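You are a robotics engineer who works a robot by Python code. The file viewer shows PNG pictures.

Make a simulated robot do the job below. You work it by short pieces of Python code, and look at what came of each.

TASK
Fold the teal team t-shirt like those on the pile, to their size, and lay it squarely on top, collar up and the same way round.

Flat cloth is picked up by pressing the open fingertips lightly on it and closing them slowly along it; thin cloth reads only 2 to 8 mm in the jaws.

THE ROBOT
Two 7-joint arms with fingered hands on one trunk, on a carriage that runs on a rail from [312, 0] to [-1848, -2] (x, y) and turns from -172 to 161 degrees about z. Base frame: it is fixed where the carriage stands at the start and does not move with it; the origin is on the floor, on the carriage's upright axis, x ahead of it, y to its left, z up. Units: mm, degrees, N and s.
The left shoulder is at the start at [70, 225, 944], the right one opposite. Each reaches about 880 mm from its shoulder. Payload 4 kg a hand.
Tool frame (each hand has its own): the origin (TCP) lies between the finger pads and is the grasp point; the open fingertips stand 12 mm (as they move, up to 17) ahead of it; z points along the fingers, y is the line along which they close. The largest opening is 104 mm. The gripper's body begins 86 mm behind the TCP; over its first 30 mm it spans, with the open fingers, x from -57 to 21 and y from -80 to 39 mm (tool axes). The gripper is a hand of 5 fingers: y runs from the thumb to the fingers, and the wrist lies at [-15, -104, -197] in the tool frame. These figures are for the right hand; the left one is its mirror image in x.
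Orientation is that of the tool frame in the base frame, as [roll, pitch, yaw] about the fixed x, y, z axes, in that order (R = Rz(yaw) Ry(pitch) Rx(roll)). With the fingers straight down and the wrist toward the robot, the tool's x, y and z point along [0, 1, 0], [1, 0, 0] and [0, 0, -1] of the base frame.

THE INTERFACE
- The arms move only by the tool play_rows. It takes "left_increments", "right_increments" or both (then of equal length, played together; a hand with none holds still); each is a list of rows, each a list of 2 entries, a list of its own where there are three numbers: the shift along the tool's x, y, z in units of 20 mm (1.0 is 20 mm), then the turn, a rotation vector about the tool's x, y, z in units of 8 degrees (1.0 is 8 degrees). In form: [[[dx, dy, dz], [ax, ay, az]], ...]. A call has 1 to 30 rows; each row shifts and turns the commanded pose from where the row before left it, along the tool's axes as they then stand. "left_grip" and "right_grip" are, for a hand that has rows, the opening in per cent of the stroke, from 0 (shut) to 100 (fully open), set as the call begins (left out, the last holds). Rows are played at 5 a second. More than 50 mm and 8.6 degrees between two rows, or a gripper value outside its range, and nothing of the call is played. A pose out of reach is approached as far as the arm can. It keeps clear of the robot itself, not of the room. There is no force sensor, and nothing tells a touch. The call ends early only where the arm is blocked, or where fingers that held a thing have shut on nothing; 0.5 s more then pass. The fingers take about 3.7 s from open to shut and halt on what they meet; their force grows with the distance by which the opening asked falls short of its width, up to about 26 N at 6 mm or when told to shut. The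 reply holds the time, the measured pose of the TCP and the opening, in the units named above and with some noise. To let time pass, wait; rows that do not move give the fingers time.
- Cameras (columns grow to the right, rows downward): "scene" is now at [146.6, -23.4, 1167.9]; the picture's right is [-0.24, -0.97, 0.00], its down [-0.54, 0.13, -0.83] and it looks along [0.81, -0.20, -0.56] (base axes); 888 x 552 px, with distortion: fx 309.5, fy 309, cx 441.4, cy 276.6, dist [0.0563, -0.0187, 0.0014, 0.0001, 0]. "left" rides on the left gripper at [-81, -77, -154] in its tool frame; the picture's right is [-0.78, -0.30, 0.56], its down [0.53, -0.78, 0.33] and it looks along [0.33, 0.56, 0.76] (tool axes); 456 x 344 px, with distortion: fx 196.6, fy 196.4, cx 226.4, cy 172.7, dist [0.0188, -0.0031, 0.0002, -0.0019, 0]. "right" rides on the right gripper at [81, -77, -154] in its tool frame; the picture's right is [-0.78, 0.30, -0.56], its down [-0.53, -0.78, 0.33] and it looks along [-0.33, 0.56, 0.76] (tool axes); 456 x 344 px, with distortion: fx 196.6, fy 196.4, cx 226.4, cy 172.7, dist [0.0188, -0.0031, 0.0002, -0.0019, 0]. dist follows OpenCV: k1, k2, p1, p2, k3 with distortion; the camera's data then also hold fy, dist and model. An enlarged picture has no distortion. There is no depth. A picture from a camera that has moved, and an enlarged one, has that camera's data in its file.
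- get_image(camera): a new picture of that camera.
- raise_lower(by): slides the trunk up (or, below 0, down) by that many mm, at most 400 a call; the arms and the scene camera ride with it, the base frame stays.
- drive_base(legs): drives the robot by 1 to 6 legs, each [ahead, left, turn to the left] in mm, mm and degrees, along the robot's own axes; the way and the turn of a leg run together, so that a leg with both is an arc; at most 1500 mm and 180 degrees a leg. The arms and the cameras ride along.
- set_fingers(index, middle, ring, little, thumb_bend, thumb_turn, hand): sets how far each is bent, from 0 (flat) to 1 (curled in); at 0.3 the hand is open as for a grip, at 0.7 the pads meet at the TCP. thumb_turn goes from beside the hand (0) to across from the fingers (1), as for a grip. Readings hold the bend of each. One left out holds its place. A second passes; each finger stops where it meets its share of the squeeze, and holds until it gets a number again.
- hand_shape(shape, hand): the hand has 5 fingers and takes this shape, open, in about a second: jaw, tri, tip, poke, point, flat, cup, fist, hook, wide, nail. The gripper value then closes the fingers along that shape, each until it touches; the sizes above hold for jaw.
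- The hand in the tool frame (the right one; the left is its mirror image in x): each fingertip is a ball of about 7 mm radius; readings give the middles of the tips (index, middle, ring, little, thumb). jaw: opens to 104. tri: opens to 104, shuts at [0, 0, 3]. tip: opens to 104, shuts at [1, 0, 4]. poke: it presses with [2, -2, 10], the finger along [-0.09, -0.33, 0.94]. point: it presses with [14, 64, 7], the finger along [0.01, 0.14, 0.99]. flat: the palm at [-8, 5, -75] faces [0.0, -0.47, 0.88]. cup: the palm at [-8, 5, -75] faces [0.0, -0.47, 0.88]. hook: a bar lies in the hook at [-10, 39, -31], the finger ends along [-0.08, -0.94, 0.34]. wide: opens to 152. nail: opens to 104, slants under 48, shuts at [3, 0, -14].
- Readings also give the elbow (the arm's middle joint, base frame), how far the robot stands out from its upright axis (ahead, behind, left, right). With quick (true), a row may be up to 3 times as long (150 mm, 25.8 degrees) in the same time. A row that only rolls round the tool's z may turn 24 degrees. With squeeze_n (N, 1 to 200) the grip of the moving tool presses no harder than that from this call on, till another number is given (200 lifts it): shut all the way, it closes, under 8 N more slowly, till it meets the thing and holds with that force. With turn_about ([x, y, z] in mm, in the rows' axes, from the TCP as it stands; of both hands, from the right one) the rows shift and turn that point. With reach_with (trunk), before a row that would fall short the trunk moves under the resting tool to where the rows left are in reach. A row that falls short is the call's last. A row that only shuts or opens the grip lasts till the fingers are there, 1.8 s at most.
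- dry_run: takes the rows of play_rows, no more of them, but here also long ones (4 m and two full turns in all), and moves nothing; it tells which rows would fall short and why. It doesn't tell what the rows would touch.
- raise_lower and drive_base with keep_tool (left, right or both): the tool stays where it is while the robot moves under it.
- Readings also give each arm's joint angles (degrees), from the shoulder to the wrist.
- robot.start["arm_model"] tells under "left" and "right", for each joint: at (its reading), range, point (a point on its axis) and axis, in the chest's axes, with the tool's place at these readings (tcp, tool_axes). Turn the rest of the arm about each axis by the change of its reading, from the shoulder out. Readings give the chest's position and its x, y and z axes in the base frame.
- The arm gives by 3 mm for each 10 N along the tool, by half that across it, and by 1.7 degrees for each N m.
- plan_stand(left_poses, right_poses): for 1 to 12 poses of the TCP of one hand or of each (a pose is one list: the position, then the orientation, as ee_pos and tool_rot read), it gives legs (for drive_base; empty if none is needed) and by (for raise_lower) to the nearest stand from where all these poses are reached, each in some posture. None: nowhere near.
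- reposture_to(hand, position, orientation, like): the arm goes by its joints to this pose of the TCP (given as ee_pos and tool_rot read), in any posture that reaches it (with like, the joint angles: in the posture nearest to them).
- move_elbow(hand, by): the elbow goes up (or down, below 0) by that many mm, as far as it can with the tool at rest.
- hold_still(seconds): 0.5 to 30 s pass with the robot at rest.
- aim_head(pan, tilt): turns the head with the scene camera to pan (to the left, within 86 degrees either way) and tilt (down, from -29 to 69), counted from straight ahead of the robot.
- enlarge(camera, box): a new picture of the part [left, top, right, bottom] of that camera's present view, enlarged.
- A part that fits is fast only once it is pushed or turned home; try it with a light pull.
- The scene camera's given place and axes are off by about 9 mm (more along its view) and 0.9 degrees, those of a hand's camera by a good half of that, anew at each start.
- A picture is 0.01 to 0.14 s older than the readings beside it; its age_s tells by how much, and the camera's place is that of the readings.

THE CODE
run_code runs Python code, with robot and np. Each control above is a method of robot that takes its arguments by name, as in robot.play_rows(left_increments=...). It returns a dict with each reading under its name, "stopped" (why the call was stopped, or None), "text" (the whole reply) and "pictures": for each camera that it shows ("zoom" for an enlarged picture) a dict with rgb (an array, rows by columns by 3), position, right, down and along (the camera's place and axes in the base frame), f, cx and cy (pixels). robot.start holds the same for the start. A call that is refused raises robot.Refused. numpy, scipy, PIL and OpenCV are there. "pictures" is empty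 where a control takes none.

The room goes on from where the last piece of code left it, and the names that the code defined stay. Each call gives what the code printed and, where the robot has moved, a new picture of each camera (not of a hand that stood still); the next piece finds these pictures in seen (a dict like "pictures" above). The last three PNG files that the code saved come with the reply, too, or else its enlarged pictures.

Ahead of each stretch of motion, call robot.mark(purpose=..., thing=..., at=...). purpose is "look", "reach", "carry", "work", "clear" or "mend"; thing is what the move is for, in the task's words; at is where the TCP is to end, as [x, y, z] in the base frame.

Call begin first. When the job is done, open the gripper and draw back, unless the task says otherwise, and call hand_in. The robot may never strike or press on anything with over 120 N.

Request:
begin()

```text
The code runs in /workdir/runs/start0.
time: 0.0
left_ee_pos: [600.9, 133.4, 981.4]
left_tool_rot: [180.0, 0.0, 90.0]
left_finger_gap: 103.6
left_shape: jaw
left_bend: [0.3, 0.3, 0.3, 0.3, 0.3, 0.97]
left_fingertips: [[-5.9, 58.5, 3.0], [11.2, 59.1, 4.5], [27.8, 59.6, 0.3], [42.8, 57.2, -19.4], [0.3, -58.5, 1.3]]
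left_joint angles: [104.9, 32.7, -69.9, 90.6, 71.5, -97.6, 53.5]
left_elbow: [355.0, 393.0, 1027.0]
right_ee_pos: [536.7, -320.1, 1063.1]
right_tool_rot: [180.0, 0.0, 90.0]
right_finger_gap: 103.6
right_shape: jaw
right_bend: [0.3, 0.3, 0.3, 0.3, 0.3, 0.97]
right_fingertips: [[6.0, 57.7, 3.4], [-10.9, 58.9, 3.1], [-28.8, 59.4, -0.4], [-42.7, 58.0, -18.9], [0.2, -58.9, 1.7]]
right_joint angles: [123.4, 56.1, -79.0, 90.5, -91.9, 98.0, -145.9]
right_elbow: [240.0, -496.0, 1061.0]
trunk travel left (down, up): [-439.0, 501.0]
robot x, y, heading: [1.4, -1.2, 0.1]
stands out: [680.0, 2070.0, 470.0, 570.0]
chest position: [-0.0, 0.1, 944.2]
chest axes: [[1.0, 0.0, 0.0], [0.0, 1.0, 0.0], [0.0, 0.0, 1.0]]
head pan, tilt: [-13.7, 33.7]
at 0 s; pictures: scene, right, left
```

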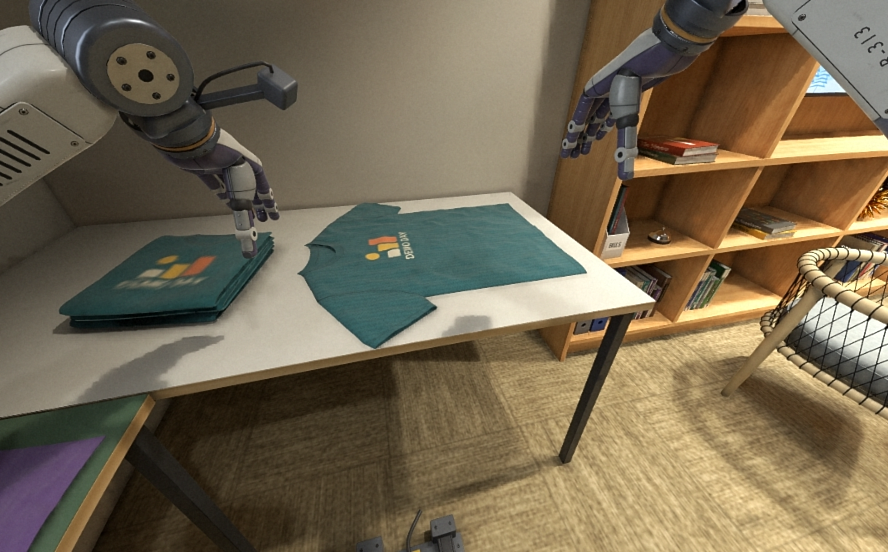

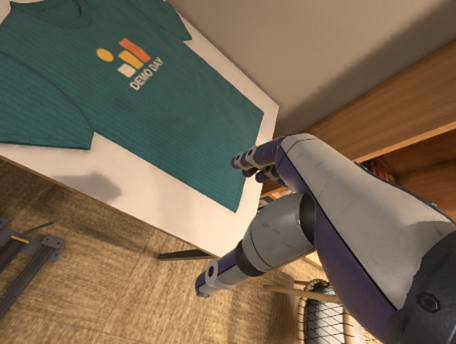

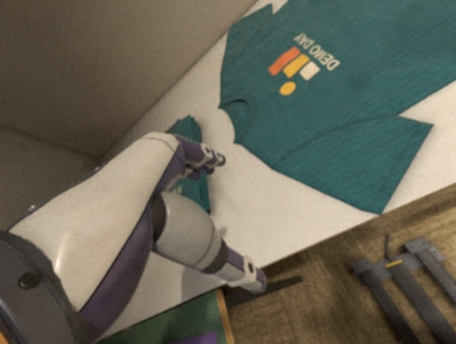

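```python
import numpy as np, cv2, json
from PIL import Image
print(robot.start.keys())
for k,v in robot.start['pictures'].items():
    print(k,{a:(b if a!='rgb' else b.shape) for a,b in v.items()})
print(json.dumps(robot.start['arm_model']))
r=robot.enlarge(camera='scene',box=[40,190,320,360])
z1=r['pictures']['zoom']
print({a:(b if a!='rgb' else b.shape) for a,b in z1.items()})
Image.fromarray(z1['rgb']).save('z1.png')
r=robot.enlarge(camera='scene',box=[280,170,620,370])
z2=r['pictures']['zoom']
Image.fromarray(z2['rgb']).save('z2.png')
```

```text
dict_keys(['stopped', 'text', 'time', 'left_ee_pos', 'left_tool_rot', 'left_finger_gap', 'left_shape', 'left_bend', 'left_fingertips', 'left_joint angles', 'left_elbow', 'right_ee_pos', 'right_tool_rot', 'right_finger_gap', 'right_shape', 'right_bend', 'right_fingertips', 'right_joint angles', 'right_elbow', 'trunk travel left (down, up)', 'robot x, y, heading', 'stands out', 'chest position', 'chest axes', 'head pan, tilt', 'pictures', 'arm_model'])
scene {'position': array([ 146.6,  -23.4, 1167.9]), 'right': array([-0.2366, -0.9716,  0.    ]), 'down': array([-0.5395,  0.1314, -0.8317]), 'along': array([ 0.8081, -0.1968, -0.5552]), 'f': 309.5, 'cx': 441.4, 'cy': 276.6, 'fy': 309.0, 'dist': array([ 0.0563, -0.0187,  0.0014,  0.0001,  0.    ]), 'model': 'radial', 'age_s': 0.025, 'rgb': (552, 888, 3)}
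right {'position': array([ 460.7, -238.5, 1218. ]), 'right': array([ 0.2964, -0.7776,  0.5545]), 'down': array([-0.7769, -0.534 , -0.3336]), 'along': array([ 0.5555, -0.332 , -0.7623]), 'f': 196.6, 'cx': 226.4, 'cy': 172.7, 'fy': 196.4, 'dist': array([ 0.0188, -0.0031,  0.0002, -0.0019,  0.    ]), 'model': 'radial', 'age_s': 0.014, 'rgb': (344, 456, 3)}
left {'position': array([ 524.3,   51.2, 1134.7]), 'right': array([-0.2957, -0.7753, -0.558 ]), 'down': array([-0.7772,  0.5349, -0.3314]), 'along': array([ 0.5554,  0.3357, -0.7607]), 'f': 196.6, 'cx': 226.4, 'cy': 172.7, 'fy': 196.4, 'dist': array([ 0.0188, -0.0031,  0.0002, -0.0019,  0.    ]), 'model': 'radial', 'age_s': 0.017, 'rgb': (344, 456, 3)}
{"left": {"at": [104.88, 32.67, -69.86, 90.64, 71.47, -97.56, 53.49], "range": [[-66.0, 170.0], [-23.0, 147.0], [-147.0, 147.0], [2.0, 144.0], [-164.0, 164.0], [-115.0, 115.0], [-172.0, 172.0]], "point": [[70.0, 155.0, 0.0], [70.0, 225.0, 0.0], [153.0, 280.0, 22.0], [354.6, 392.7, 82.7], [411.2, 321.8, 134.3], [496.5, 148.5, 234.5], [529.6, 148.5, 190.6]], "axis": [[0.0, -1.0, 0.0], [-0.2567, 0.0, 0.9665], [-0.8136, -0.5398, -0.2161], [0.4207, -0.2898, -0.8597], [-0.3922, 0.7963, -0.4604], [-0.6419, -0.5955, -0.4831], [-0.6015, 0.0003, 0.7989]], "slides": [false, false, false, false, false, false, false], "tcp": [600.9, 133.4, 37.2], "tool_axes": [[-0.0003, 1.0, -0.0006], [1.0, 0.0003, -0.0004], [-0.0004, -0.0006, -1.0]]}, "right": {"at": [123.39, 56.08, -79.05, 90.46, -91.93, 97.99, -145.91], "range": [[-66.0, 170.0], [-23.0, 147.0], [-147.0, 147.0], [2.0, 144.0], [-164.0, 164.0], [-115.0, 115.0], [-172.0, 172.0]], "point": [[70.0, -155.0, 0.0], [70.0, -225.0, 0.0], [117.5, -309.7, 31.3], [239.9, -496.2, 116.5], [307.9, -455.9, 184.7], [432.4, -335.3, 316.2], [465.4, -335.3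, 272.3]], "axis": [[0.0, -1.0, 0.0], [0.5503, 0.0, -0.835], [0.4659, -0.8298, 0.3071], [-0.6719, -0.106, 0.733], [0.5719, 0.5545, 0.6045], [-0.4476, 0.8285, -0.3365], [0.6012, 0.0003, -0.7991]], "slides": [false, false, false, false, false, false, false], "tcp": [536.7, -320.2, 118.9], "tool_axes": [[0.0004, 1.0, 0.0006], [1.0, -0.0004, -0.0008], [-0.0008, 0.0006, -1.0]]}}
{'position': array([ 146.6,  -23.4, 1167.9]), 'right': array([-0.2366, -0.9716,  0.    ]), 'down': array([-0.5395,  0.1314, -0.8317]), 'along': array([ 0.8081, -0.1968, -0.5552]), 'f': 1010.1, 'cx': 1269.0, 'cy': 280.1, 'age_s': 0.025, 'rgb': (549, 888, 3)}
at 0 s; pictures: z1.png, z2.png
```

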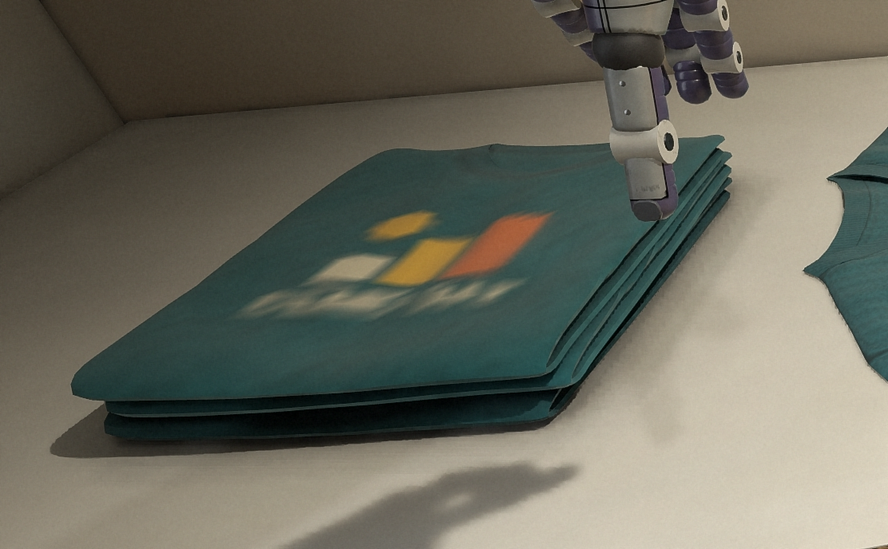

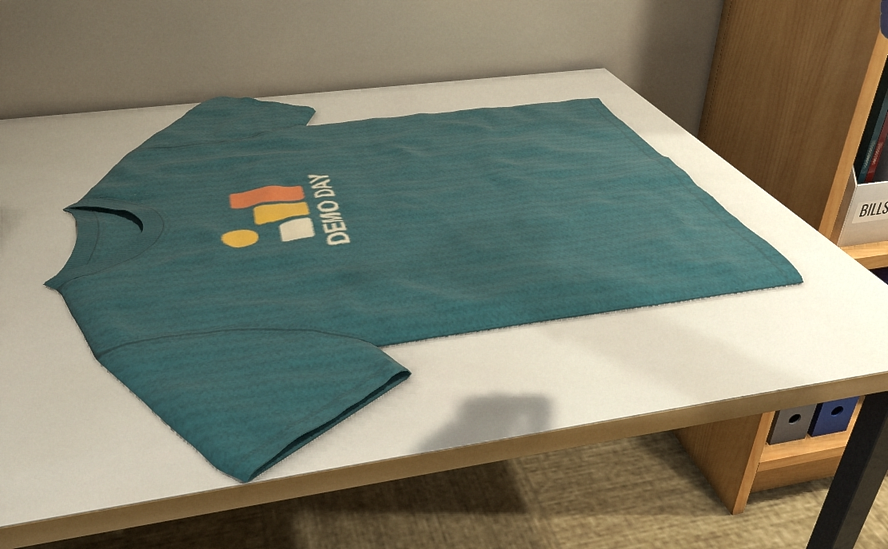

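```python
S0=robot.start['pictures']
def ray(p,uv):
    uv=np.array(uv,float).reshape(-1,1,2)
    K=np.array([[p['f'],0,p['cx']],[0,p.get('fy',p['f']),p['cy']],[0,0,1]])
    d=np.array(p.get('dist',np.zeros(5)),float)
    n=cv2.undistortPointsIter(uv,K,d,None,None,(3,100,1e-9)).reshape(-1,2)
    v=n[:,:1]*np.array(p['right'])+n[:,1:]*np.array(p['down'])+np.array(p['along'])
    return v/np.linalg.norm(v,axis=1,keepdims=True)
def onz(p,uv,z):
    v=ray(p,uv); o=np.array(p['position'])
    return o+v*((z-o[2])/v[:,2])[:,None]
def proj(p,P):
    P=np.array(P,float).reshape(-1,3)-np.array(p['position'])
    c=np.stack([P@np.array(p['right']),P@np.array(p['down']),P@np.array(p['along'])],1)
    K=np.array([[p['f'],0,p['cx']],[0,p.get('fy',p['f']),p['cy']],[0,0,1]])
    d=np.array(p.get('dist',np.zeros(5)),float)
    uv,_=cv2.projectPoints(c,np.zeros(3),np.zeros(3),K,d)
    return uv.reshape(-1,2)
def tri(obs):
    A=np.zeros((3,3));b=np.zeros(3);L=[]
    for p,uv in obs:
        v=ray(p,uv)[0];o=np.array(p['position']);M=np.eye(3)-np.outer(v,v);A+=M;b+=M@o;L.append((M,o))
    X=np.linalg.solve(A,b)
    return X.round(1),[round(float(np.linalg.norm(M@(X-o))),1) for M,o in L]
def ortho(p,z,x0,x1,y0,y1,s=1.0,grid=50):
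    # top view: up = +x, left = +y
    xs=np.arange(x1,x0,-1/s); ys=np.arange(y1,y0,-1/s)
    X,Y=np.meshgrid(xs,ys,indexing='ij')
    P=np.stack([X,Y,np.full_like(X,z)],-1).reshape(-1,3)-np.array(p['position'])
    a=P@np.array(p['along']); u=P@np.array(p['right'])/a; v=P@np.array(p['down'])/a
    d=np.array(p.get('dist',np.zeros(5)),float); r2=u*u+v*v
    k=1+d[0]*r2+d[1]*r2**2+d[4]*r2**3
    ud=u*k+2*d[2]*u*v+d[3]*(r2+2*u*u); vd=v*k+d[2]*(r2+2*v*v)+2*d[3]*u*v
    U=(ud*p['f']+p['cx']); V=(vd*p.get('fy',p['f'])+p['cy'])
    bad=(a<=0)|(r2>3.3); U[bad]=-10
    im=cv2.remap(np.ascontiguousarray(p['rgb']),U.reshape(X.shape).astype(np.float32),V.reshape(X.shape).astype(np.float32),cv2.INTER_CUBIC)
    if grid:
        ov=im.copy()
        for x in range(int(np.ceil(x0/grid))*grid,int(x1)+1,grid):
            r_=int(round((x1-x)*s)); cv2.line(ov,(0,r_),(im.shape[1],r_),(255,255,0),1)
        for y in range(int(np.ceil(y0/grid))*grid,int(y1)+1,grid):
            c=int(round((y1-y)*s)); cv2.line(ov,(c,0),(c,im.shape[0]),(255,255,0),1)
        im=cv2.addWeighted(im,0.75,ov,0.25,0)
        for x in range(int(np.ceil(x0/grid))*grid,int(x1)+1,grid):
            cv2.putText(im,str(x),(2,int(round((x1-x)*s))-2),0,0.4,(255,60,60),1)
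        for y in range(int(np.ceil(y0/grid))*grid,int(y1)+1,grid*2):
            cv2.putText(im,str(y),(int(round((y1-y)*s))+2,12),0,0.4,(255,60,60),1)
    return im
def save(im,n): Image.fromarray(im).save(n)
zr=robot.enlarge(camera='right',box=[0,0,340,270])['pictures']['zoom']
zl=robot.enlarge(camera='left',box=[150,0,456,240])['pictures']['zoom']
save(zr['rgb'],'zr.png');save(zl['rgb'],'zl.png')
print(zr['rgb'].shape,zl['rgb'].shape)
```

```text
(347, 456, 3) (347, 456, 3)
at 0 s; pictures: zr.png, zl.png
```

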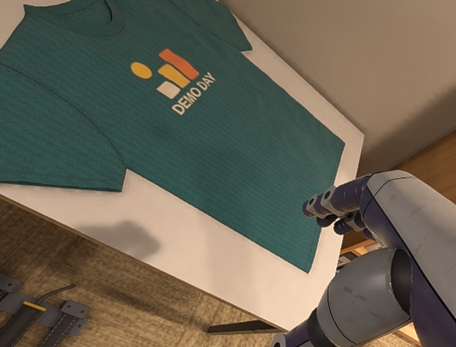

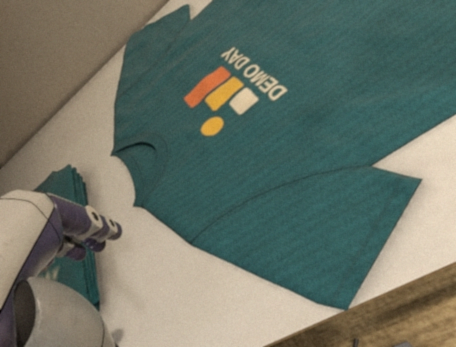

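```python
print('dot',tri([(z2,(239,238)),(zr,(141,70.5)),(zl,(212,126))]))
print('sleeve low',tri([(z2,(411,373)),(zr,(121,191.5)),(zl,(421,179))]))
print('armpit',tri([(z2,(379,346)),(zr,(127,168)),(zl,(372,166))]))
print('sleeve top',tri([(z2,(247,482)),(zl,(347,309))]))
print('hem near',tri([(z2,(803,282)),(zr,(307,273))]))
print('hem far',tri([(z2,(598,98)),(zr,(345,143))]))
print('tab far',tri([(z2,(605,68)),(zr,(364,135))]))
print('neck near',tri([(z2,(44,285)),(zl,(134,205))]))
print('neck far',tri([(z2,(63,209)),(zl,(111,154))]))
print('far sleeve low',tri([(z2,(315,110)),(zl,(188,5)),(zr,(252,49))]))
```

```text
dot (array([887.3, -10.6, 761.4]), [6.8, 5.4, 9.1])
sleeve low (array([ 651.5, -131.4,  748.6]), [6.3, 6.1, 6.5])
armpit (array([ 693.5, -113.1,  748.5]), [6.7, 5.8, 6.1])
sleeve top (array([5.758e+02, 7.000e-01, 7.306e+02]), [0.1, 0.1])
hem near (array([ 698.3, -522.6,  743.7]), [6.8, 6.8])
hem far (array([1125.9, -495.9,  777.3]), [10.0, 10.0])
tab far (array([1237.3, -557.2,  776.9]), [8.9, 8.9])
neck near (array([900.6, 179.7, 719.7]), [1.2, 1.2])
neck far (array([1075.4,  181.2,  715.5]), [2.2, 2.2])
far sleeve low (array([1196.9, -125.5,  769.1]), [9.1, 10.7, 5.3])
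at 0 s; pictures: none, as the robot has not moved
```

```python
from scipy.spatial.transform import Rotation as Rot
def Rm(rpy): return Rot.from_euler('xyz',rpy,degrees=True).as_matrix()
def tips(st,h): return np.array(st[h+'_ee_pos'])+np.array(st[h+'_fingertips'])@Rm(st[h+'_tool_rot']).T
st=robot.start
za=robot.enlarge(camera='scene',box=[190,160,350,270])['pictures']['zoom']
zb=robot.enlarge(camera='scene',box=[520,90,690,195])['pictures']['zoom']
for z,h,n in((za,'left','za.png'),(zb,'right','zb.png')):
    im=z['rgb'].copy()
    uv=proj(z,tips(st,h)); print(h,uv.round(1), z['f'])
    for (u,v),P in zip(uv,tips(st,h)):
        d=(P-z['position'])@z['along']
        cv2.circle(im,(int(u),int(v)),int(7*z['f']/d),(0,255,0),1)
    save(im,n)
save(ortho(S0['scene'],740,450,1350,-650,850,s=0.8),'o.png')
```

```text
left [[435.2 266.9]
 [378.1 275.7]
 [315.8 267.3]
 [236.  212.8]
 [311.3 437.2]] 1559.4
right [[204.2 322.7]
 [253.6 317.7]
 [309.2 301.7]
 [369.5 233.1]
 [492.4 422.5]] 1635.6
at 0 s; pictures: za.png, zb.png, o.png
```

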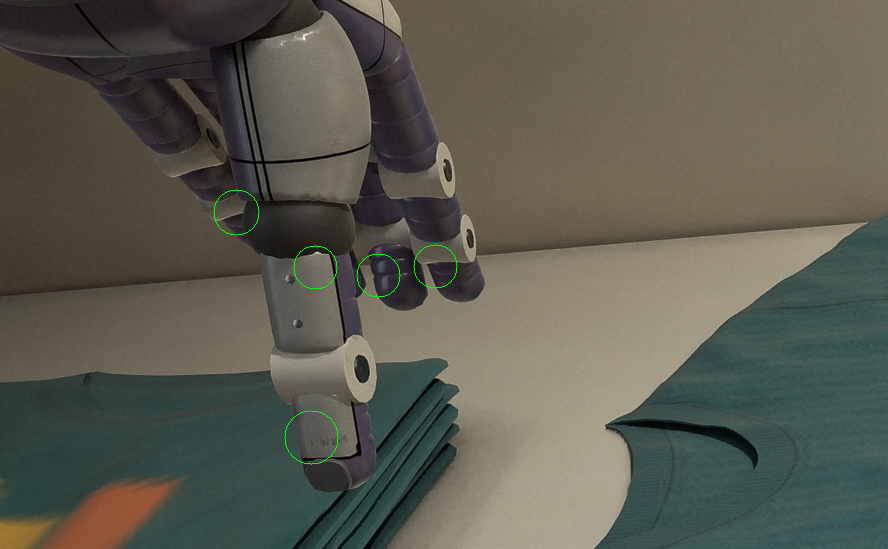

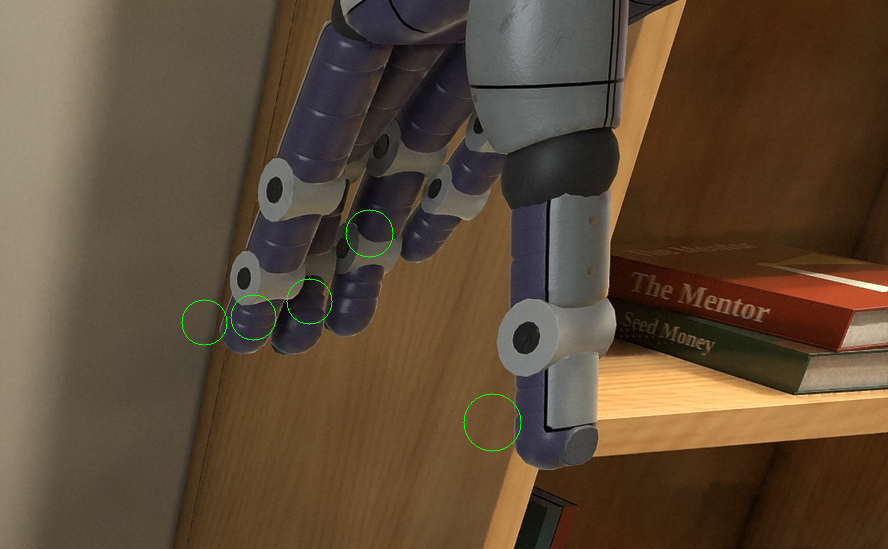

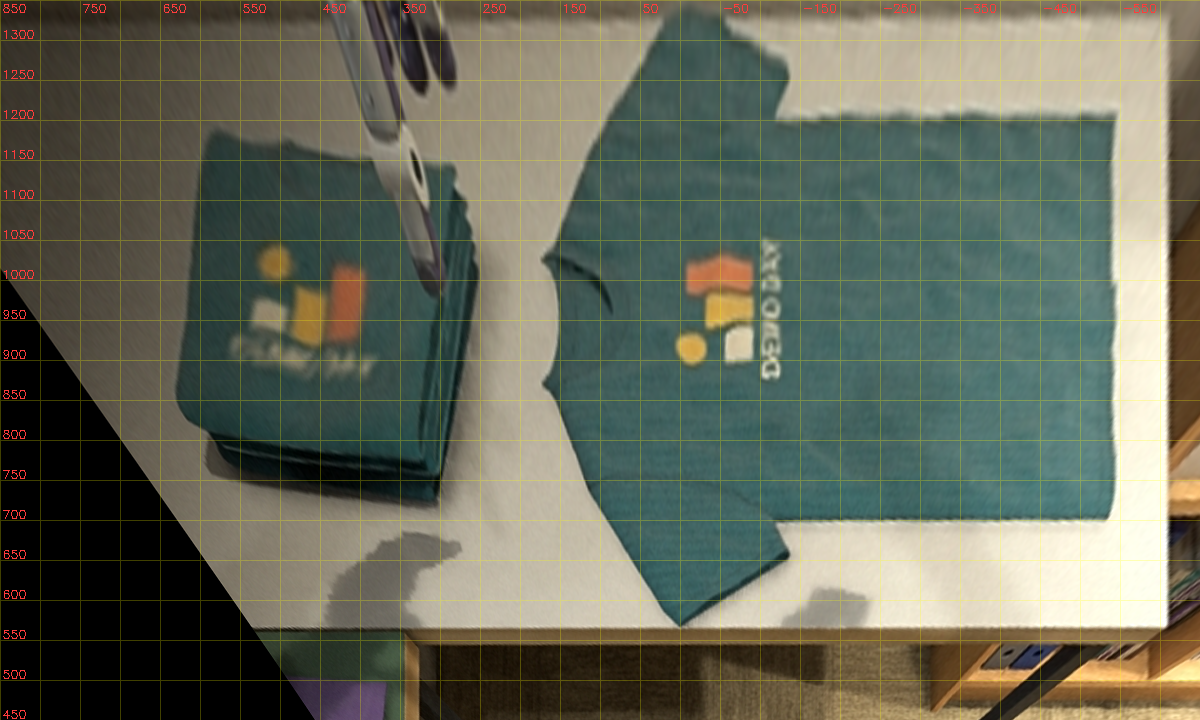

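```python
from scipy.optimize import least_squares
def corr(p,c):
    # c: 3 shifts + 3 rotvec(deg) in camera axes
    A=np.stack([p['right'],p['down'],p['along']],1).astype(float)
    U,_,Vt=np.linalg.svd(A);A=U@Vt
    B=A@Rot.from_rotvec(np.radians(c[3:])).as_matrix()
    q=dict(p);q['position']=np.array(p['position'])+A@c[:3];q['right'],q['down'],q['along']=B.T
    return q
TL=tips(st,'left');TR=tips(st,'right')
known=[('s',za,(461,279),TL[0]),('s',za,(400,286),TL[1]),('s',za,(338,462),TL[4]),
       ('s',zb,(246,331),TR[0]),('s',zb,(297,331),TR[1]),('s',zb,(353,313),TR[2]),('s',zb,(423,241),TR[3]),('s',zb,(545,441),TR[4])]
feat=[ (4,[('s',z2,(239,238)),('r',zr,(141,70.5)),('l',zl,(212,126))]),
 (4,[('s',z2,(411,373)),('r',zr,(121,191.5)),('l',zl,(421,179))]),
 (3,[('s',z2,(379,346)),('r',zr,(127,168)),('l',zl,(372,166))]),
 (3,[('s',z2,(247,482)),('l',zl,(347,309))]),
 (3,[('s',z2,(803,282)),('r',zr,(307,273))]),
 (3,[('s',z2,(598,98)),('r',zr,(345,143))]),
 (0,[('s',z2,(605,68)),('r',zr,(364,135))]),
 (3,[('s',z2,(44,285)),('l',zl,(134,205))]),
 (3,[('s',z2,(63,209)),('l',zl,(111,154))]),
 (3,[('s',z2,(315,110)),('l',zl,(188,5)),('r',zr,(252,49))])]
X0=np.array([onz(f[1][0][1],f[1][0][2],745)[0] for f in feat])
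def res(v):
    C={'s':v[0:6],'r':v[6:12],'l':v[12:18]};h=v[18];X=v[19:].reshape(-1,3)
    r=[C['s']/[4,4,7,.55,.55,.55],C['r']/[2.5,2.5,4,.3,.3,.3],C['l']/[2.5,2.5,4,.3,.3,.3]]
    for c,p,uv,P in known: r.append((proj(corr(p,C[c]),P)[0]-uv)/5)
    for (dz,ob),P in zip(feat,X):
        r.append([(P[2]-h-dz)/2])
        for c,p,uv in ob: r.append((proj(corr(p,C[c]),P)[0]-uv)/(1.5 if c=='s' else 1.0))
    return np.concatenate(r)
sol=least_squares(res,np.r_[np.zeros(18),745,X0.ravel()])
v=sol.x;cov=np.linalg.inv(sol.jac.T@sol.jac)
print(v[:18].reshape(3,6).round(2),v[18],np.sqrt(np.diag(cov))[:19].round(2),sol.cost)
print(v[19:].reshape(-1,3).round(0)); print(res(v).round(1))
CC={'scene':v[0:6],'right':v[6:12],'left':v[12:18]};H=v[18]
save(ortho(corr(S0['scene'],CC['scene']),H+3,450,1350,-650,850,s=0.8),'o.png')
```

```text
[[-5.78 -6.53  5.68 -0.11 -0.42 -0.12]
 [ 1.27 -0.96 -0.35  0.07  0.36  0.48]
 [-1.78  2.88 -0.62 -0.78 -0.09 -0.3 ]] 745.6537764626114 [2.05 1.55 1.02 0.18 0.2  0.11 2.19 1.92 2.67 0.2  0.23 0.21 1.96 1.89
 2.63 0.2  0.23 0.22 3.53] 17.498436373003933
[[ 903.   -4.  751.]
 [ 655. -127.  750.]
 [ 697. -109.  748.]
 [ 569.    7.  748.]
 [ 703. -516.  748.]
 [1192. -519.  749.]
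 [1319. -587.  746.]
 [ 865.  178.  748.]
 [1020.  179.  748.]
 [1242. -122.  749.]]
[-1.4 -1.6  0.8 -0.2 -0.8 -0.2  0.5 -0.4 -0.1  0.2  1.2  1.6 -0.7  1.2
 -0.2 -2.6 -0.3 -1.  -0.5  0.3  0.3  0.7 -0.4 -1.   0.2  0.5  0.  -0.5
  0.1 -0.2 -1.4  0.3  0.6 -0.4  0.7  0.3  0.5  0.6 -0.  -0.5  0.5 -0.
 -0.2  0.4 -0.  -0.3  0.2 -0.3 -0.1 -0.4  0.4 -0.4  0.2  0.1 -0.8 -0.1
  0.1 -0.1 -0.   0.1 -0.2  0.3 -0.3 -0.5 -0.2  0.2 -0.5  0.2  0.6  0.6
  0.  -0.   0.1  0.1 -0.1 -0.3  0.5 -0.7 -0.4  0.9 -0.2  0.6 -0.6 -0.4
  0.9  0.1 -0.4  0.1  0.5  0.2  0.5 -0.3]
at 0 s; pictures: o.png
```

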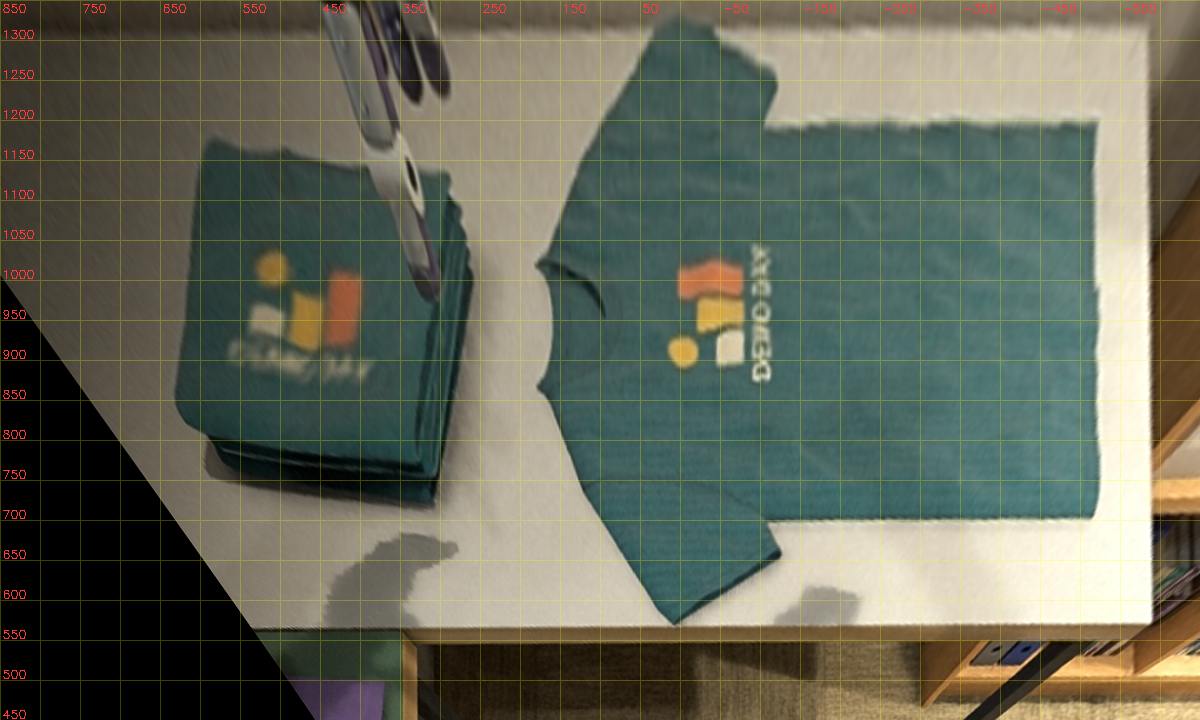

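```python
z1c=corr(z1,CC['scene'])
print('bottom',onz(z1c,[(549,424),(110,438),(730,200)],H+1).round(0))
for z in (780,790,800):
    P=onz(z1c,[(548,375),(72,388),(385,149),(723,137)],z)
    print(z,P.round(0).tolist(),[round(np.linalg.norm(P[i]-P[(i+1)%4])) for i in range(4)])
AM=robot.start['arm_model']
def fk(h,q,full=False):
    m=AM[h];R=np.eye(3);t=np.zeros(3);pts=[]
    for a,p,q0,qi in zip(m['axis'],m['point'],m['at'],q):
        a=np.array(a)/np.linalg.norm(a);p=np.array(p)
        pts.append(R@p+t)
        Ri=Rot.from_rotvec(a*np.radians(qi-q0)).as_matrix()
        t=R@(p-Ri@p)+t;R=R@Ri
    P=R@np.array(m['tcp'])+t;T=R@np.array(m['tool_axes']).T
    return (P,T,np.array(pts)) if full else (P,T)
def Rpsi(psi=0,tilt=0,side=0):
    # fingers down, tool y heading psi; tilt>0: fingertips lead along tool y ; side about tool y
    return Rot.from_euler('z',psi,degrees=True).as_matrix()@Rm([180,0,90])@Rot.from_euler('XY',[-tilt,side],degrees=True).as_matrix()
def ik(h,P,R,stand,q0,w=0.02):
    x,hd,zc=stand;C=Rot.from_euler('z',hd,degrees=True).as_matrix()
    Pc=C.T@(np.array(P,float)-[x,0,zc]);Rc=C.T@R
    rg=np.array(AM[h]['range']);q0=np.clip(q0,rg[:,0]+1.1,rg[:,1]-1.1)
    def f(q):
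        p,T=fk(h,q);return np.r_[p-Pc,200*Rot.from_matrix(T@Rc.T).as_rotvec(),w*(q-q0)]
    s=least_squares(f,q0,bounds=(rg[:,0]+1,rg[:,1]-1))
    el=C@fk(h,s.x,True)[2][3]+[x,0,zc]
    return s.x,np.linalg.norm(s.fun[:6]),el
qL=np.array(st['left_joint angles']);qR=np.array(st['right_joint angles'])
def chain(h,poses,stand,q):
    for P,R in poses:
        q,e,el=ik(h,P,R,stand,q);print(h[0],np.round(P),'err %.1f'%e,q.round(0),el.round(0))
    return q
for stand in ((200,0,1074),(280,0,1074)):
    print(stand)
    xs=[(830,760),(950,1030),(680,770),(935,760),(750,980),(990,770)]
    a=chain('left',[((x,135,z),Rpsi()) for x,z in xs],stand,qL)
    b=chain('right',[((x,-498,z),Rpsi()) for x,z in xs],stand,qR)
```

```text
bottom [[719. 309. 747.]
 [767. 567. 747.]
 [999. 257. 747.]]
780 [[724.0, 299.0, 780.0], [777.0, 574.0, 780.0], [1099.0, 544.0, 780.0], [1056.0, 264.0, 780.0]] [280, 323, 283, 333]
790 [[709.0, 291.0, 790.0], [761.0, 558.0, 790.0], [1075.0, 529.0, 790.0], [1033.0, 257.0, 790.0]] [272, 315, 276, 325]
800 [[695.0, 283.0, 800.0], [745.0, 543.0, 800.0], [1050.0, 515.0, 800.0], [1010.0, 249.0, 800.0]] [265, 307, 269, 316]
(200, 0, 1074)
l [830 135 760] err 0.0 [ 72.  36. -85.  95.  42. -68.  66.] [542. 411. 988.]
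l [ 950  135 1030] err 0.0 [ 97.  19. -72.  57.  62. -80.  35.] [ 595.  317. 1118.]
l [680 135 770] err 0.0 [ 64.  47. -82. 127.  33. -84.  80.] [493. 460. 968.]
l [935 135 760] err 0.0 [ 72.  23. -78.  65.  46. -60.  48.] [575. 342. 978.]
l [750 135 980] err 0.0 [ 88.  41. -69. 113.  61. -95.  66.] [ 539.  434. 1072.]
l [990 135 770] err 0.0 [ 76.  13. -77.  43.  53. -54.  36.] [596. 285. 995.]
r [ 830 -498  760] err 0.0 [  79.   67.  -95.   74.  -97.   38. -169.] [ 417. -531. 1044.]
r [ 950 -498 1030] err 36.9 [ 110.   47. -102.   49.  -90.   59. -171.] [ 502. -462. 1152.]
r [ 680 -498  770] err 0.0 [  97.   92. -115.  105. -109.   37. -158.] [ 275. -565. 1066.]
r [ 935 -498  760] err 22.8 [  84.   49. -104.   50.  -90.   34. -171.] [ 507. -467. 1043.]
r [ 750 -498  980] err 0.0 [ 105.   81.  -90.   93.  -95.   69. -168.] [ 339. -558. 1093.]
r [ 990 -498  770] err 42.9 [  83.   40. -103.   37.  -90.   33. -171.] [ 540. -429. 1037.]
(280, 0, 1074)
l [830 135 760] err 0.0 [ 70.  43. -86. 112.  37. -75.  76.] [597. 442. 985.]
l [ 950  135 1030] err 0.0 [ 95.  30. -71.  82.  63. -88.  48.] [ 653.  377. 1108.]
l [680 135 770] err 0.0 [ 62.  49. -87. 141.  27. -92.  89.] [559. 470. 963.]
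l [935 135 760] err 0.0 [ 70.  34. -81.  89.  42. -67.  61.] [627. 397. 976.]
l [750 135 980] err 0.0 [  90.   45.  -69.  129.   66. -101.   76.] [ 603.  453. 1082.]
l [990 135 770] err 0.0 [ 74.  28. -82.  74.  47. -62.  54.] [649. 365. 993.]
r [ 830 -498  760] err 0.0 [  86.   80. -105.   92. -104.   35. -160.] [ 426. -557. 1063.]
r [ 950 -498 1030] err 14.3 [ 113.   59. -100.   65.  -90.   66. -171.] [ 526. -508. 1145.]
r [ 680 -498  770] err 0.0 [ 102.  108. -118.  117. -112.   40. -163.] [ 268. -554. 1047.]
r [ 935 -498  760] err 1.9 [  87.   62. -107.   68.  -90.   34. -171.] [ 525. -517. 1058.]
r [ 750 -498  980] err 0.0 [ 104.   94.  -85.  107.  -94.   72. -166.] [ 346. -566. 1075.]
r [ 990 -498  770] err 14.9 [  85.   53. -104.   56.  -90.   36. -171.] [ 567. -486. 1052.]
at 0 s; pictures: none, as the robot has not moved
```

```python
qR2=qR+[0,0,0,0,180,0,180];qR2[5]*=-1
print(qR2,fk('right',qR2)[0],fk('right',qR)[0])
for stand in ((220,0,1074),(300,0,1074)):
    print(stand)
    xs=[(830,760),(950,1030),(680,770),(935,760),(750,980),(990,770)]
    b=chain('right',[((x,-498,z),Rpsi()) for x,z in xs],stand,qR2)
print('last step')
stand=(300,0,1150)
for nm,q in (('R',qR),('R2',qR2)):
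    print(nm)
    chain('right',[((970,-350,850),Rpsi(45)),((970,-170,760),Rpsi(90)),((950,-100,1130),Rpsi(80)),((1000,250,1150),Rpsi(10,15)),((730,320,810),Rpsi(-8))],stand,q)
print('L a')
chain('left',[((730,0,850),Rpsi(45)),((730,-170,760),Rpsi(90)),((720,-50,1130),Rpsi(70)),((1030,490,1150),Rpsi(0,15)),((770,560,810),Rpsi(-8))],stand,qL)
print('L e')
chain('left',[((730,0,850),Rpsi(0)),((730,-170,760),Rpsi(0)),((720,-50,1130),Rpsi(-20)),((1030,490,1150),Rpsi(-90)),((770,560,810),Rpsi(-98))],stand,qL)
```

```text
[123.4  56.1 -79.   90.5  88.1 -98.   34.1] [ 536.3429145  -319.93152428  119.25303229] [ 536.41286281 -320.05253691  119.16129629]
(220, 0, 1074)
r [ 830 -498  760] err 0.0 [ 81.  71. -98.  79.  82. -37.  14.] [ 420. -539. 1050.]
r [ 950 -498 1030] err 0.0 [105.  43. -89.  33.  93. -69. -10.] [ 545. -440. 1143.]
r [ 680 -498  770] err 0.0 [  90.   96. -109.  108.   70.  -37.   22.] [ 275. -565. 1068.]
r [ 935 -498  760] err 0.0 [ 79.  50. -93.  46.  97. -40.  -6.] [ 521. -471. 1029.]
r [ 750 -498  980] err 0.0 [ 97.  84. -80.  97.  85. -71.  13.] [ 343. -561. 1084.]
r [ 990 -498  770] err 6.4 [ 78.  29. -72.   7.  94. -47. -30.] [ 592. -372. 1018.]
(300, 0, 1074)
r [ 830 -498  760] err 0.0 [  87.   83. -107.   96.   74.  -35.   21.] [ 427. -561. 1065.]
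r [ 950 -498 1030] err 0.0 [111.  62. -95.  66.  91. -69.   4.] [ 538. -515. 1136.]
r [ 680 -498  770] err 0.0 [ 100.  111. -117.  119.   69.  -40.   15.] [ 267. -548. 1046.]
r [ 935 -498  760] err 0.0 [  89.   65. -110.   73.   89.  -33.   11.] [ 529. -526. 1064.]
r [ 750 -498  980] err 0.0 [106.  97. -86. 110.  87. -73.  13.] [ 348. -565. 1069.]
r [ 990 -498  770] err 0.0 [ 78.  56. -89.  57.  89. -42.   1.] [ 572. -496. 1031.]
last step
R
r [ 970 -350  850] err 66.2 [ 111.   47. -146.   87.  -93.   11. -171.] [ 598. -467. 1221.]
r [ 970 -170  760] err 39.7 [  71.    8. -146.    3. -163.  -80. -110.] [ 685. -264. 1027.]
r [ 950 -100 1130] err 64.5 [ 105.    2. -146.    3. -163. -103.  -72.] [ 703. -228. 1220.]
r [1000  250 1150] err 21.8 [ 108.  -22.  -90.   36. -116.   62. -124.] [ 663.  -79. 1245.]
r [730 320 810] err 52.4 [  60.  -22.  -90.   74. -156.   89.  -80.] [638. -79. 998.]
R2
r [ 970 -350  850] err 0.0 [ 71.  50. -74.  62. 103. -56. -43.] [ 590. -475. 1079.]
r [ 970 -170  760] err 0.0 [ 68.  19. -73.  31. 109. -73. -89.] [ 676. -317. 1033.]
r [ 950 -100 1130] err 0.0 [ 98.  23. -70.  55. 110. -87. -44.] [ 685. -343. 1203.]
r [1000  250 1150] err 21.8 [108. -22. -90.  36.  64. -62.  56.] [ 663.  -79. 1245.]
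r [730 320 810] err 52.4 [ 60. -22. -90.  73.  24. -89. 100.] [638. -79. 998.]
L a
l [730   0 850] err 0.0 [  81.    7. -100.  110.   58. -114.  146.] [ 705.  248. 1094.]
l [ 730 -170  760] err 29.9 [  64.  -22.  -92.   58.   59. -114.  171.] [ 645.   79. 1012.]
l [ 720  -50 1130] err 0.0 [ 131.   -6. -100.   87.  116. -114.  153.] [ 627.  172. 1367.]
l [1030  490 1150] err 0.0 [ 113.   54. -100.   56.   95.  -53.    1.] [ 569.  490. 1230.]
l [770 560 810] err 0.0 [  95.   92. -119.   91.  100.  -29.  -17.] [ 378.  565. 1141.]
L e
l [730   0 850] err 0.0 [ 70.  22. -92. 124.  33. -99.  98.] [ 674.  332. 1041.]
l [ 730 -170  760] err 0.0 [ 62.  -7. -99.  90.  26. -93. 101.] [664. 162. 991.]
l [ 720  -50 1130] err 0.0 [  92.   10.  -58.  116.   67. -112.   73.] [ 707.  268. 1171.]
l [1030  490 1150] err 92.3 [ 106.   31.  -51.    7.   80. -102. -104.] [ 654.  387. 1245.]
l [770 560 810] err 21.8 [  70.   45.  -46.    3.   83. -111. -140.] [ 610.  454. 1076.]
at 0 s; pictures: none, as the robot has not moved
```

```python
sc=corr(S0['scene'],CC['scene'])
print('shelf foot',onz(sc,[(563,360),(700,330)],0).round(0),'table leg',onz(sc,[(567,462)],0).round(0))
robot.mark(purpose='reach',thing='teal team t-shirt',at=[895,133,981])
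r=robot.raise_lower(by=200,keep_tool='both');print(r['stopped'],r['left_ee_pos'],r['right_ee_pos'],r['chest position'])
r=robot.drive_base(legs=[[295,0,0]]);print(r['stopped'])
r=robot.aim_head(pan=0,tilt=52);print(r['text'])
S1=r['pictures'];st1=r
print(S1.keys())
```

```text
shelf foot [[ 1021.  -820.     0.]
 [ 1050. -1626.     0.]] table leg [[ 606. -579.    0.]]
None [600.8, 133.6, 980.2] [536.6, -320.2, 1061.9] [-0.0, 0.0, 1142.5]
None
time: 6.9
left_ee_pos: [896.8, 131.5, 981.1]
left_tool_rot: [180.0, 0.1, 89.8]
left_finger_gap: 103.6
left_shape: jaw
left_bend: [0.3, 0.3, 0.3, 0.3, 0.3, 0.97]
left_fingertips: [[-5.9, 58.5, 3.0], [11.2, 59.1, 4.5], [27.8, 59.6, 0.3], [42.8, 57.2, -19.4], [0.3, -58.5, 1.3]]
left_joint angles: [86.2, 39.5, -79.0, 104.8, 56.1, -82.7, 64.4]
left_elbow: [641.0, 425.0, 1128.0]
right_ee_pos: [831.1, -321.9, 1062.8]
right_tool_rot: [180.0, 0.0, 89.8]
right_finger_gap: 103.6
right_shape: jaw
right_bend: [0.3, 0.3, 0.3, 0.3, 0.3, 0.97]
right_fingertips: [[6.0, 57.7, 3.4], [-10.9, 58.9, 3.1], [-28.8, 59.4, -0.4], [-42.7, 58.0, -18.9], [0.2, -58.9, 1.7]]
right_joint angles: [105.8, 70.4, -87.4, 113.3, -103.6, 77.0, -135.6]
right_elbow: [491.0, -539.0, 1179.0]
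trunk travel left (down, up): [-637.0, 303.0]
robot x, y, heading: [298.4, -1.2, -0.3]
stands out: [680.0, 2360.0, 500.0, 610.0]
chest position: [295.6, 0.3, 1142.4]
chest axes: [[1.0, -0.0036, -0.0001], [0.0036, 1.0, 0.0], [0.0001, 0.0, 1.0]]
head pan, tilt: [0.0, 52.0]
dict_keys([])
at 7 s; pictures: scene, right, left
```

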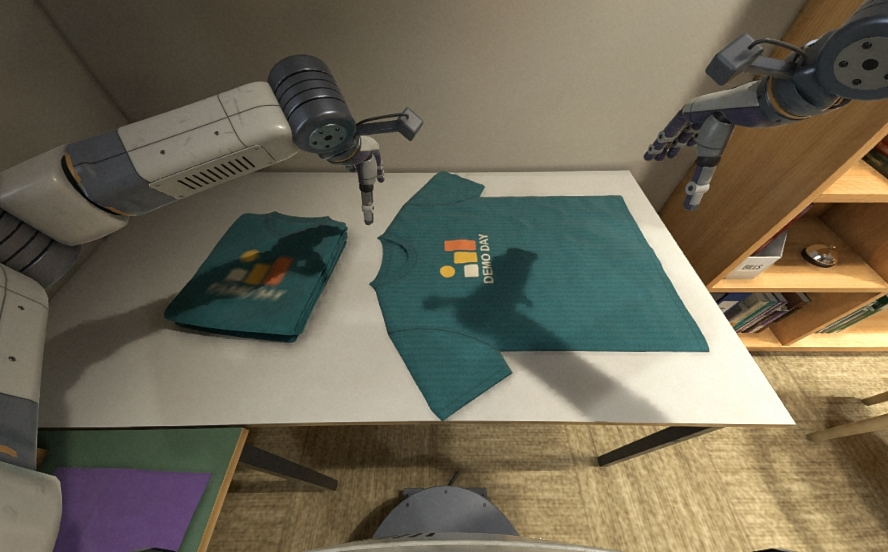

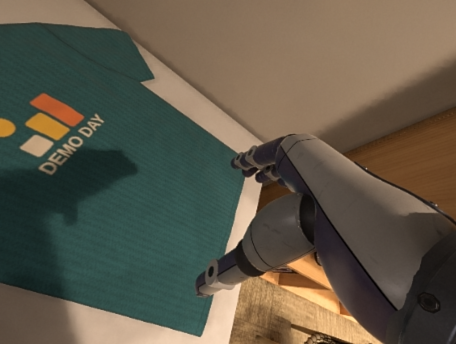

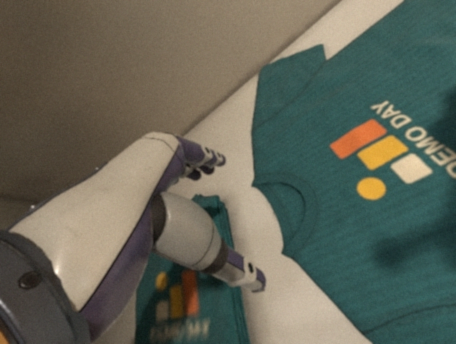

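```python
S1=dict(seen)
print({k:v for k,v in S1['scene'].items() if k!='rgb'})
y1=robot.enlarge(camera='scene',box=[140,190,400,360])['pictures']['zoom'];save(y1['rgb'],'y1.png')
y2=robot.enlarge(camera='scene',box=[340,155,810,440])['pictures']['zoom'];save(y2['rgb'],'y2.png')
save(ortho(corr(S1['scene'],CC['scene']),H+3,500,1350,-650,750,s=0.9),'o.png')
```

```text
{'position': array([ 4.2860e+02, -1.0000e-01,  1.3368e+03]), 'right': array([-0.0039, -1.    ,  0.    ]), 'down': array([-0.7882,  0.0031, -0.6154]), 'along': array([ 0.6153, -0.0024, -0.7883]), 'f': 309.5, 'cx': 441.4, 'cy': 276.6, 'fy': 309.0, 'dist': array([ 0.0563, -0.0187,  0.0014,  0.0001,  0.    ]), 'model': 'radial', 'age_s': 0.046}
at 7 s; pictures: y1.png, y2.png, o.png
```

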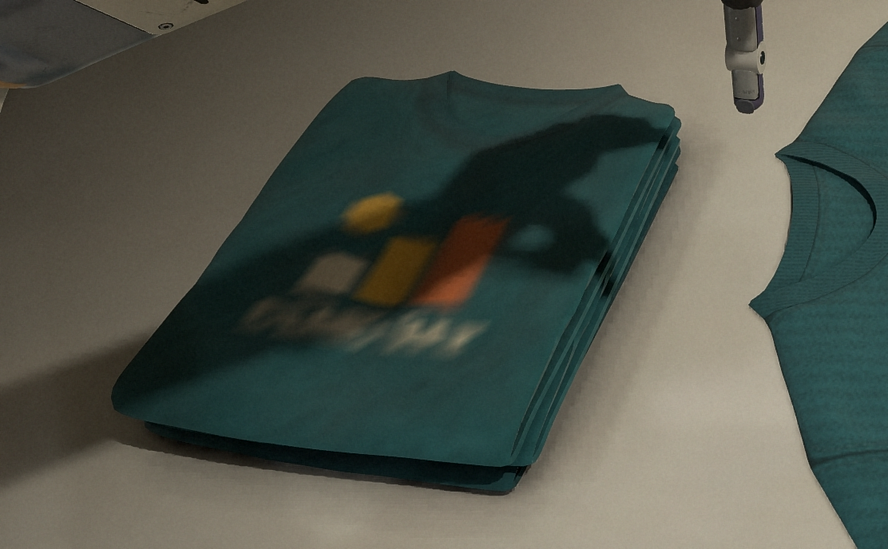

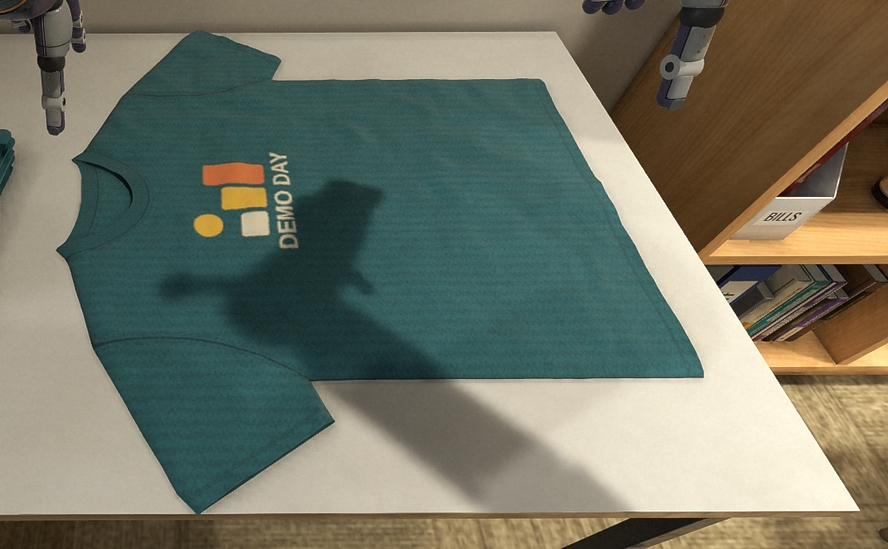

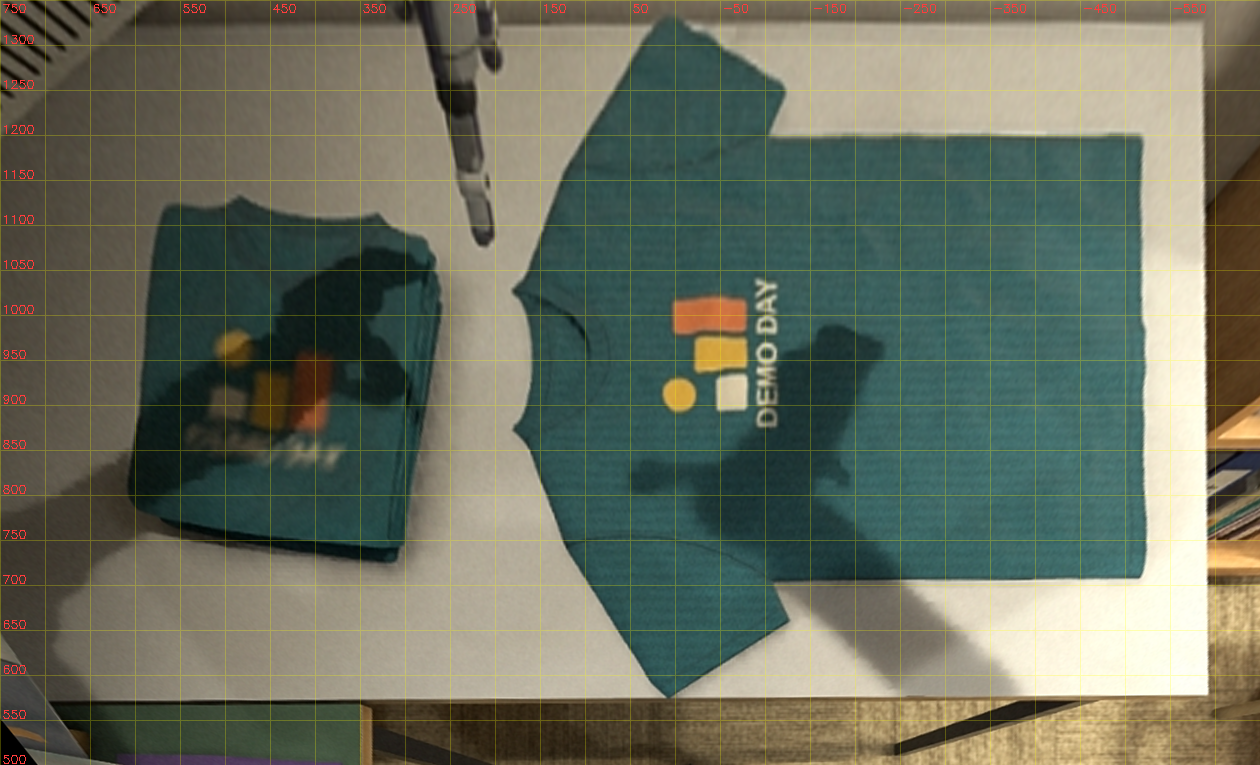

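```python
def blob(p,uv,rad=14):
    # centroid of the yellow dot near uv
    im=p['rgb'].astype(float);hsv=cv2.cvtColor(p['rgb'],cv2.COLOR_RGB2HSV)
    m=((hsv[...,0]>10)&(hsv[...,0]<40)&(im[...,0]>im[...,1])&(hsv[...,1]>100)).astype(np.uint8)
    n,lab,stt,cen=cv2.connectedComponentsWithStats(m)
    l=lab[int(uv[1]),int(uv[0])];return tuple(cen[l]) if l else uv
L1,R1=S1['left'],S1['right']
feat2=[(f[0],list(f[1])) for f in feat]
add={0:[('s',y2,blob(y2,(208,225))),('l',L1,blob(L1,(371,188)))],1:[('s',y2,(334.5,422))],2:[('s',y2,(313,380))],3:[('s',y2,(199,513))],
4:[('s',y2,(703,377)),('r',R1,(202,337))],5:[('s',y2,(542,79))],6:[('s',y2,(555,31.5))],7:[('s',y2,(56,249)),('l',L1,(281,253))],8:[('s',y2,(72,159)),('l',L1,(251,184))],9:[('s',y2,(281,58)),('l',L1,(323,44)),('r',R1,(155,79))]}
feat2[0]=(4,[(c,p,blob(p,uv)) for c,p,uv in feat2[0][1]])
for i,a in add.items(): feat2[i][1].extend(a)
print(feat2[0][1][0][2],[o[2] for o in feat2[0][1]])
def shiftcam(p,b):
    q=dict(p);R=Rot.from_euler('z',b[2],degrees=True).as_matrix();c=np.array([296,0,0])
    q['position']=R@(p['position']-c)+c+[b[0],b[1],0]
    for k in('right','down','along'): q[k]=R@p[k]
    return q
def res2(v):
    C={'s':v[0:6],'r':v[6:12],'l':v[12:18]};h=v[18];b=v[19:22];X=v[22:].reshape(-1,3)
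    r=[C['s']/[5,5,7,.55,.55,.55],C['r']/[3,3,4,.35,.35,.35],C['l']/[3,3,4,.35,.35,.35],b/[2,2,.15]]
    for c,p,uv,P in known: r.append((proj(corr(p,C[c]),P)[0]-uv)/5)
    for (dz,ob),P in zip(feat2,X):
        r.append([(P[2]-h-dz)/2])
        for c,p,uv in ob:
            q=corr(p,C[c])
            if p is y2 or p is L1 or p is R1: q=shiftcam(q,b)
            r.append((proj(q,P)[0]-uv)/(1.3 if c=='s' else 1.0))
    return np.concatenate(r)
sol=least_squares(res2,np.r_[v[:19],0,0,0,v[19:]]);w=sol.x;cov=np.linalg.inv(sol.jac.T@sol.jac)
print(w[:18].reshape(3,6).round(2),w[18:22].round(2),np.sqrt(np.diag(cov))[18].round(2),sol.cost)
print(w[22:].reshape(-1,3).round(0));print(np.abs(res2(w)).max())
CC={'scene':w[0:6],'right':w[6:12],'left':w[12:18]};H=w[18];bb=w[19:22]
z1c=shiftcam(corr(z1,CC['scene']),-bb);y1c=corr(y1,CC['scene'])
print('pile dot',tri([(z1c,(401,226)),(y1c,(373,213))]))
print('pile NR top',tri([(z1c,(549,374)),(y1c,(511,464))]))
print('pile NL top',tri([(z1c,(72,388)),(y1c,(112,403))]))
print('pile FL top',tri([(z1c,(385,149)),(y1c,(355,77))]))
print('pile neck L',tri([(z1c,(494,143)),(y1c,(452,70))]))
print('pile FR top',tri([(z1c,(723,137)),(y1c,(673,106))]))
print('pile orange corner',tri([(z1c,(552,213)),(y1c,(507,219))]))
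print('pile NR bot',tri([(z1c,(549,424)),(y1c,(510,494))]))
```

```text
(np.float64(239.6326530612245), np.float64(237.76326530612246)) [(np.float64(239.6326530612245), np.float64(237.76326530612246)), (np.float64(140.76492537313433), np.float64(70.0410447761194)), (np.float64(211.87774294670845), np.float64(125.96238244514106)), (np.float64(208.14869888475837), np.float64(224.88661710037175)), (np.float64(370.9613152804642), np.float64(188.02321083172146))]
[[-7.81 -7.2   4.89 -0.22 -0.24 -0.01]
 [-0.18 -0.84  4.76  0.15  0.55  0.89]
 [-3.34  0.78  3.23 -0.64 -0.12 -0.23]] [ 7.3964e+02 -6.6000e-01  1.1900e+00  1.0000e-02] 2.4 28.198769591341176
[[ 911.   -5.  747.]
 [ 661. -128.  744.]
 [ 704. -110.  742.]
 [ 575.    8.  743.]
 [ 707. -522.  743.]
 [1202. -526.  743.]
 [1333. -596.  739.]
 [ 877.  182.  741.]
 [1034.  182.  741.]
 [1256. -126.  743.]]
2.5371223484855343
pile dot (array([921.9, 450.9, 793.3]), [0.2, 0.2])
pile NR top (array([727. , 299. , 779.7]), [0.9, 0.9])
pile NL top (array([765.8, 560.2, 788.7]), [0.6, 0.6])
pile FL top (array([1073.2,  524. ,  790.8]), [0.6, 0.6])
pile neck L (array([1097.6,  457.1,  777. ]), [0.3, 0.3])
pile FR top (array([1042.9,  257.6,  785.5]), [0.5, 0.5])
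pile orange corner (array([914.6, 349.9, 794.5]), [1.3, 1.3])
pile NR bot (array([724.2, 311.7, 744. ]), [1.5, 1.5])
at 7 s; pictures: none, as the robot has not moved
```

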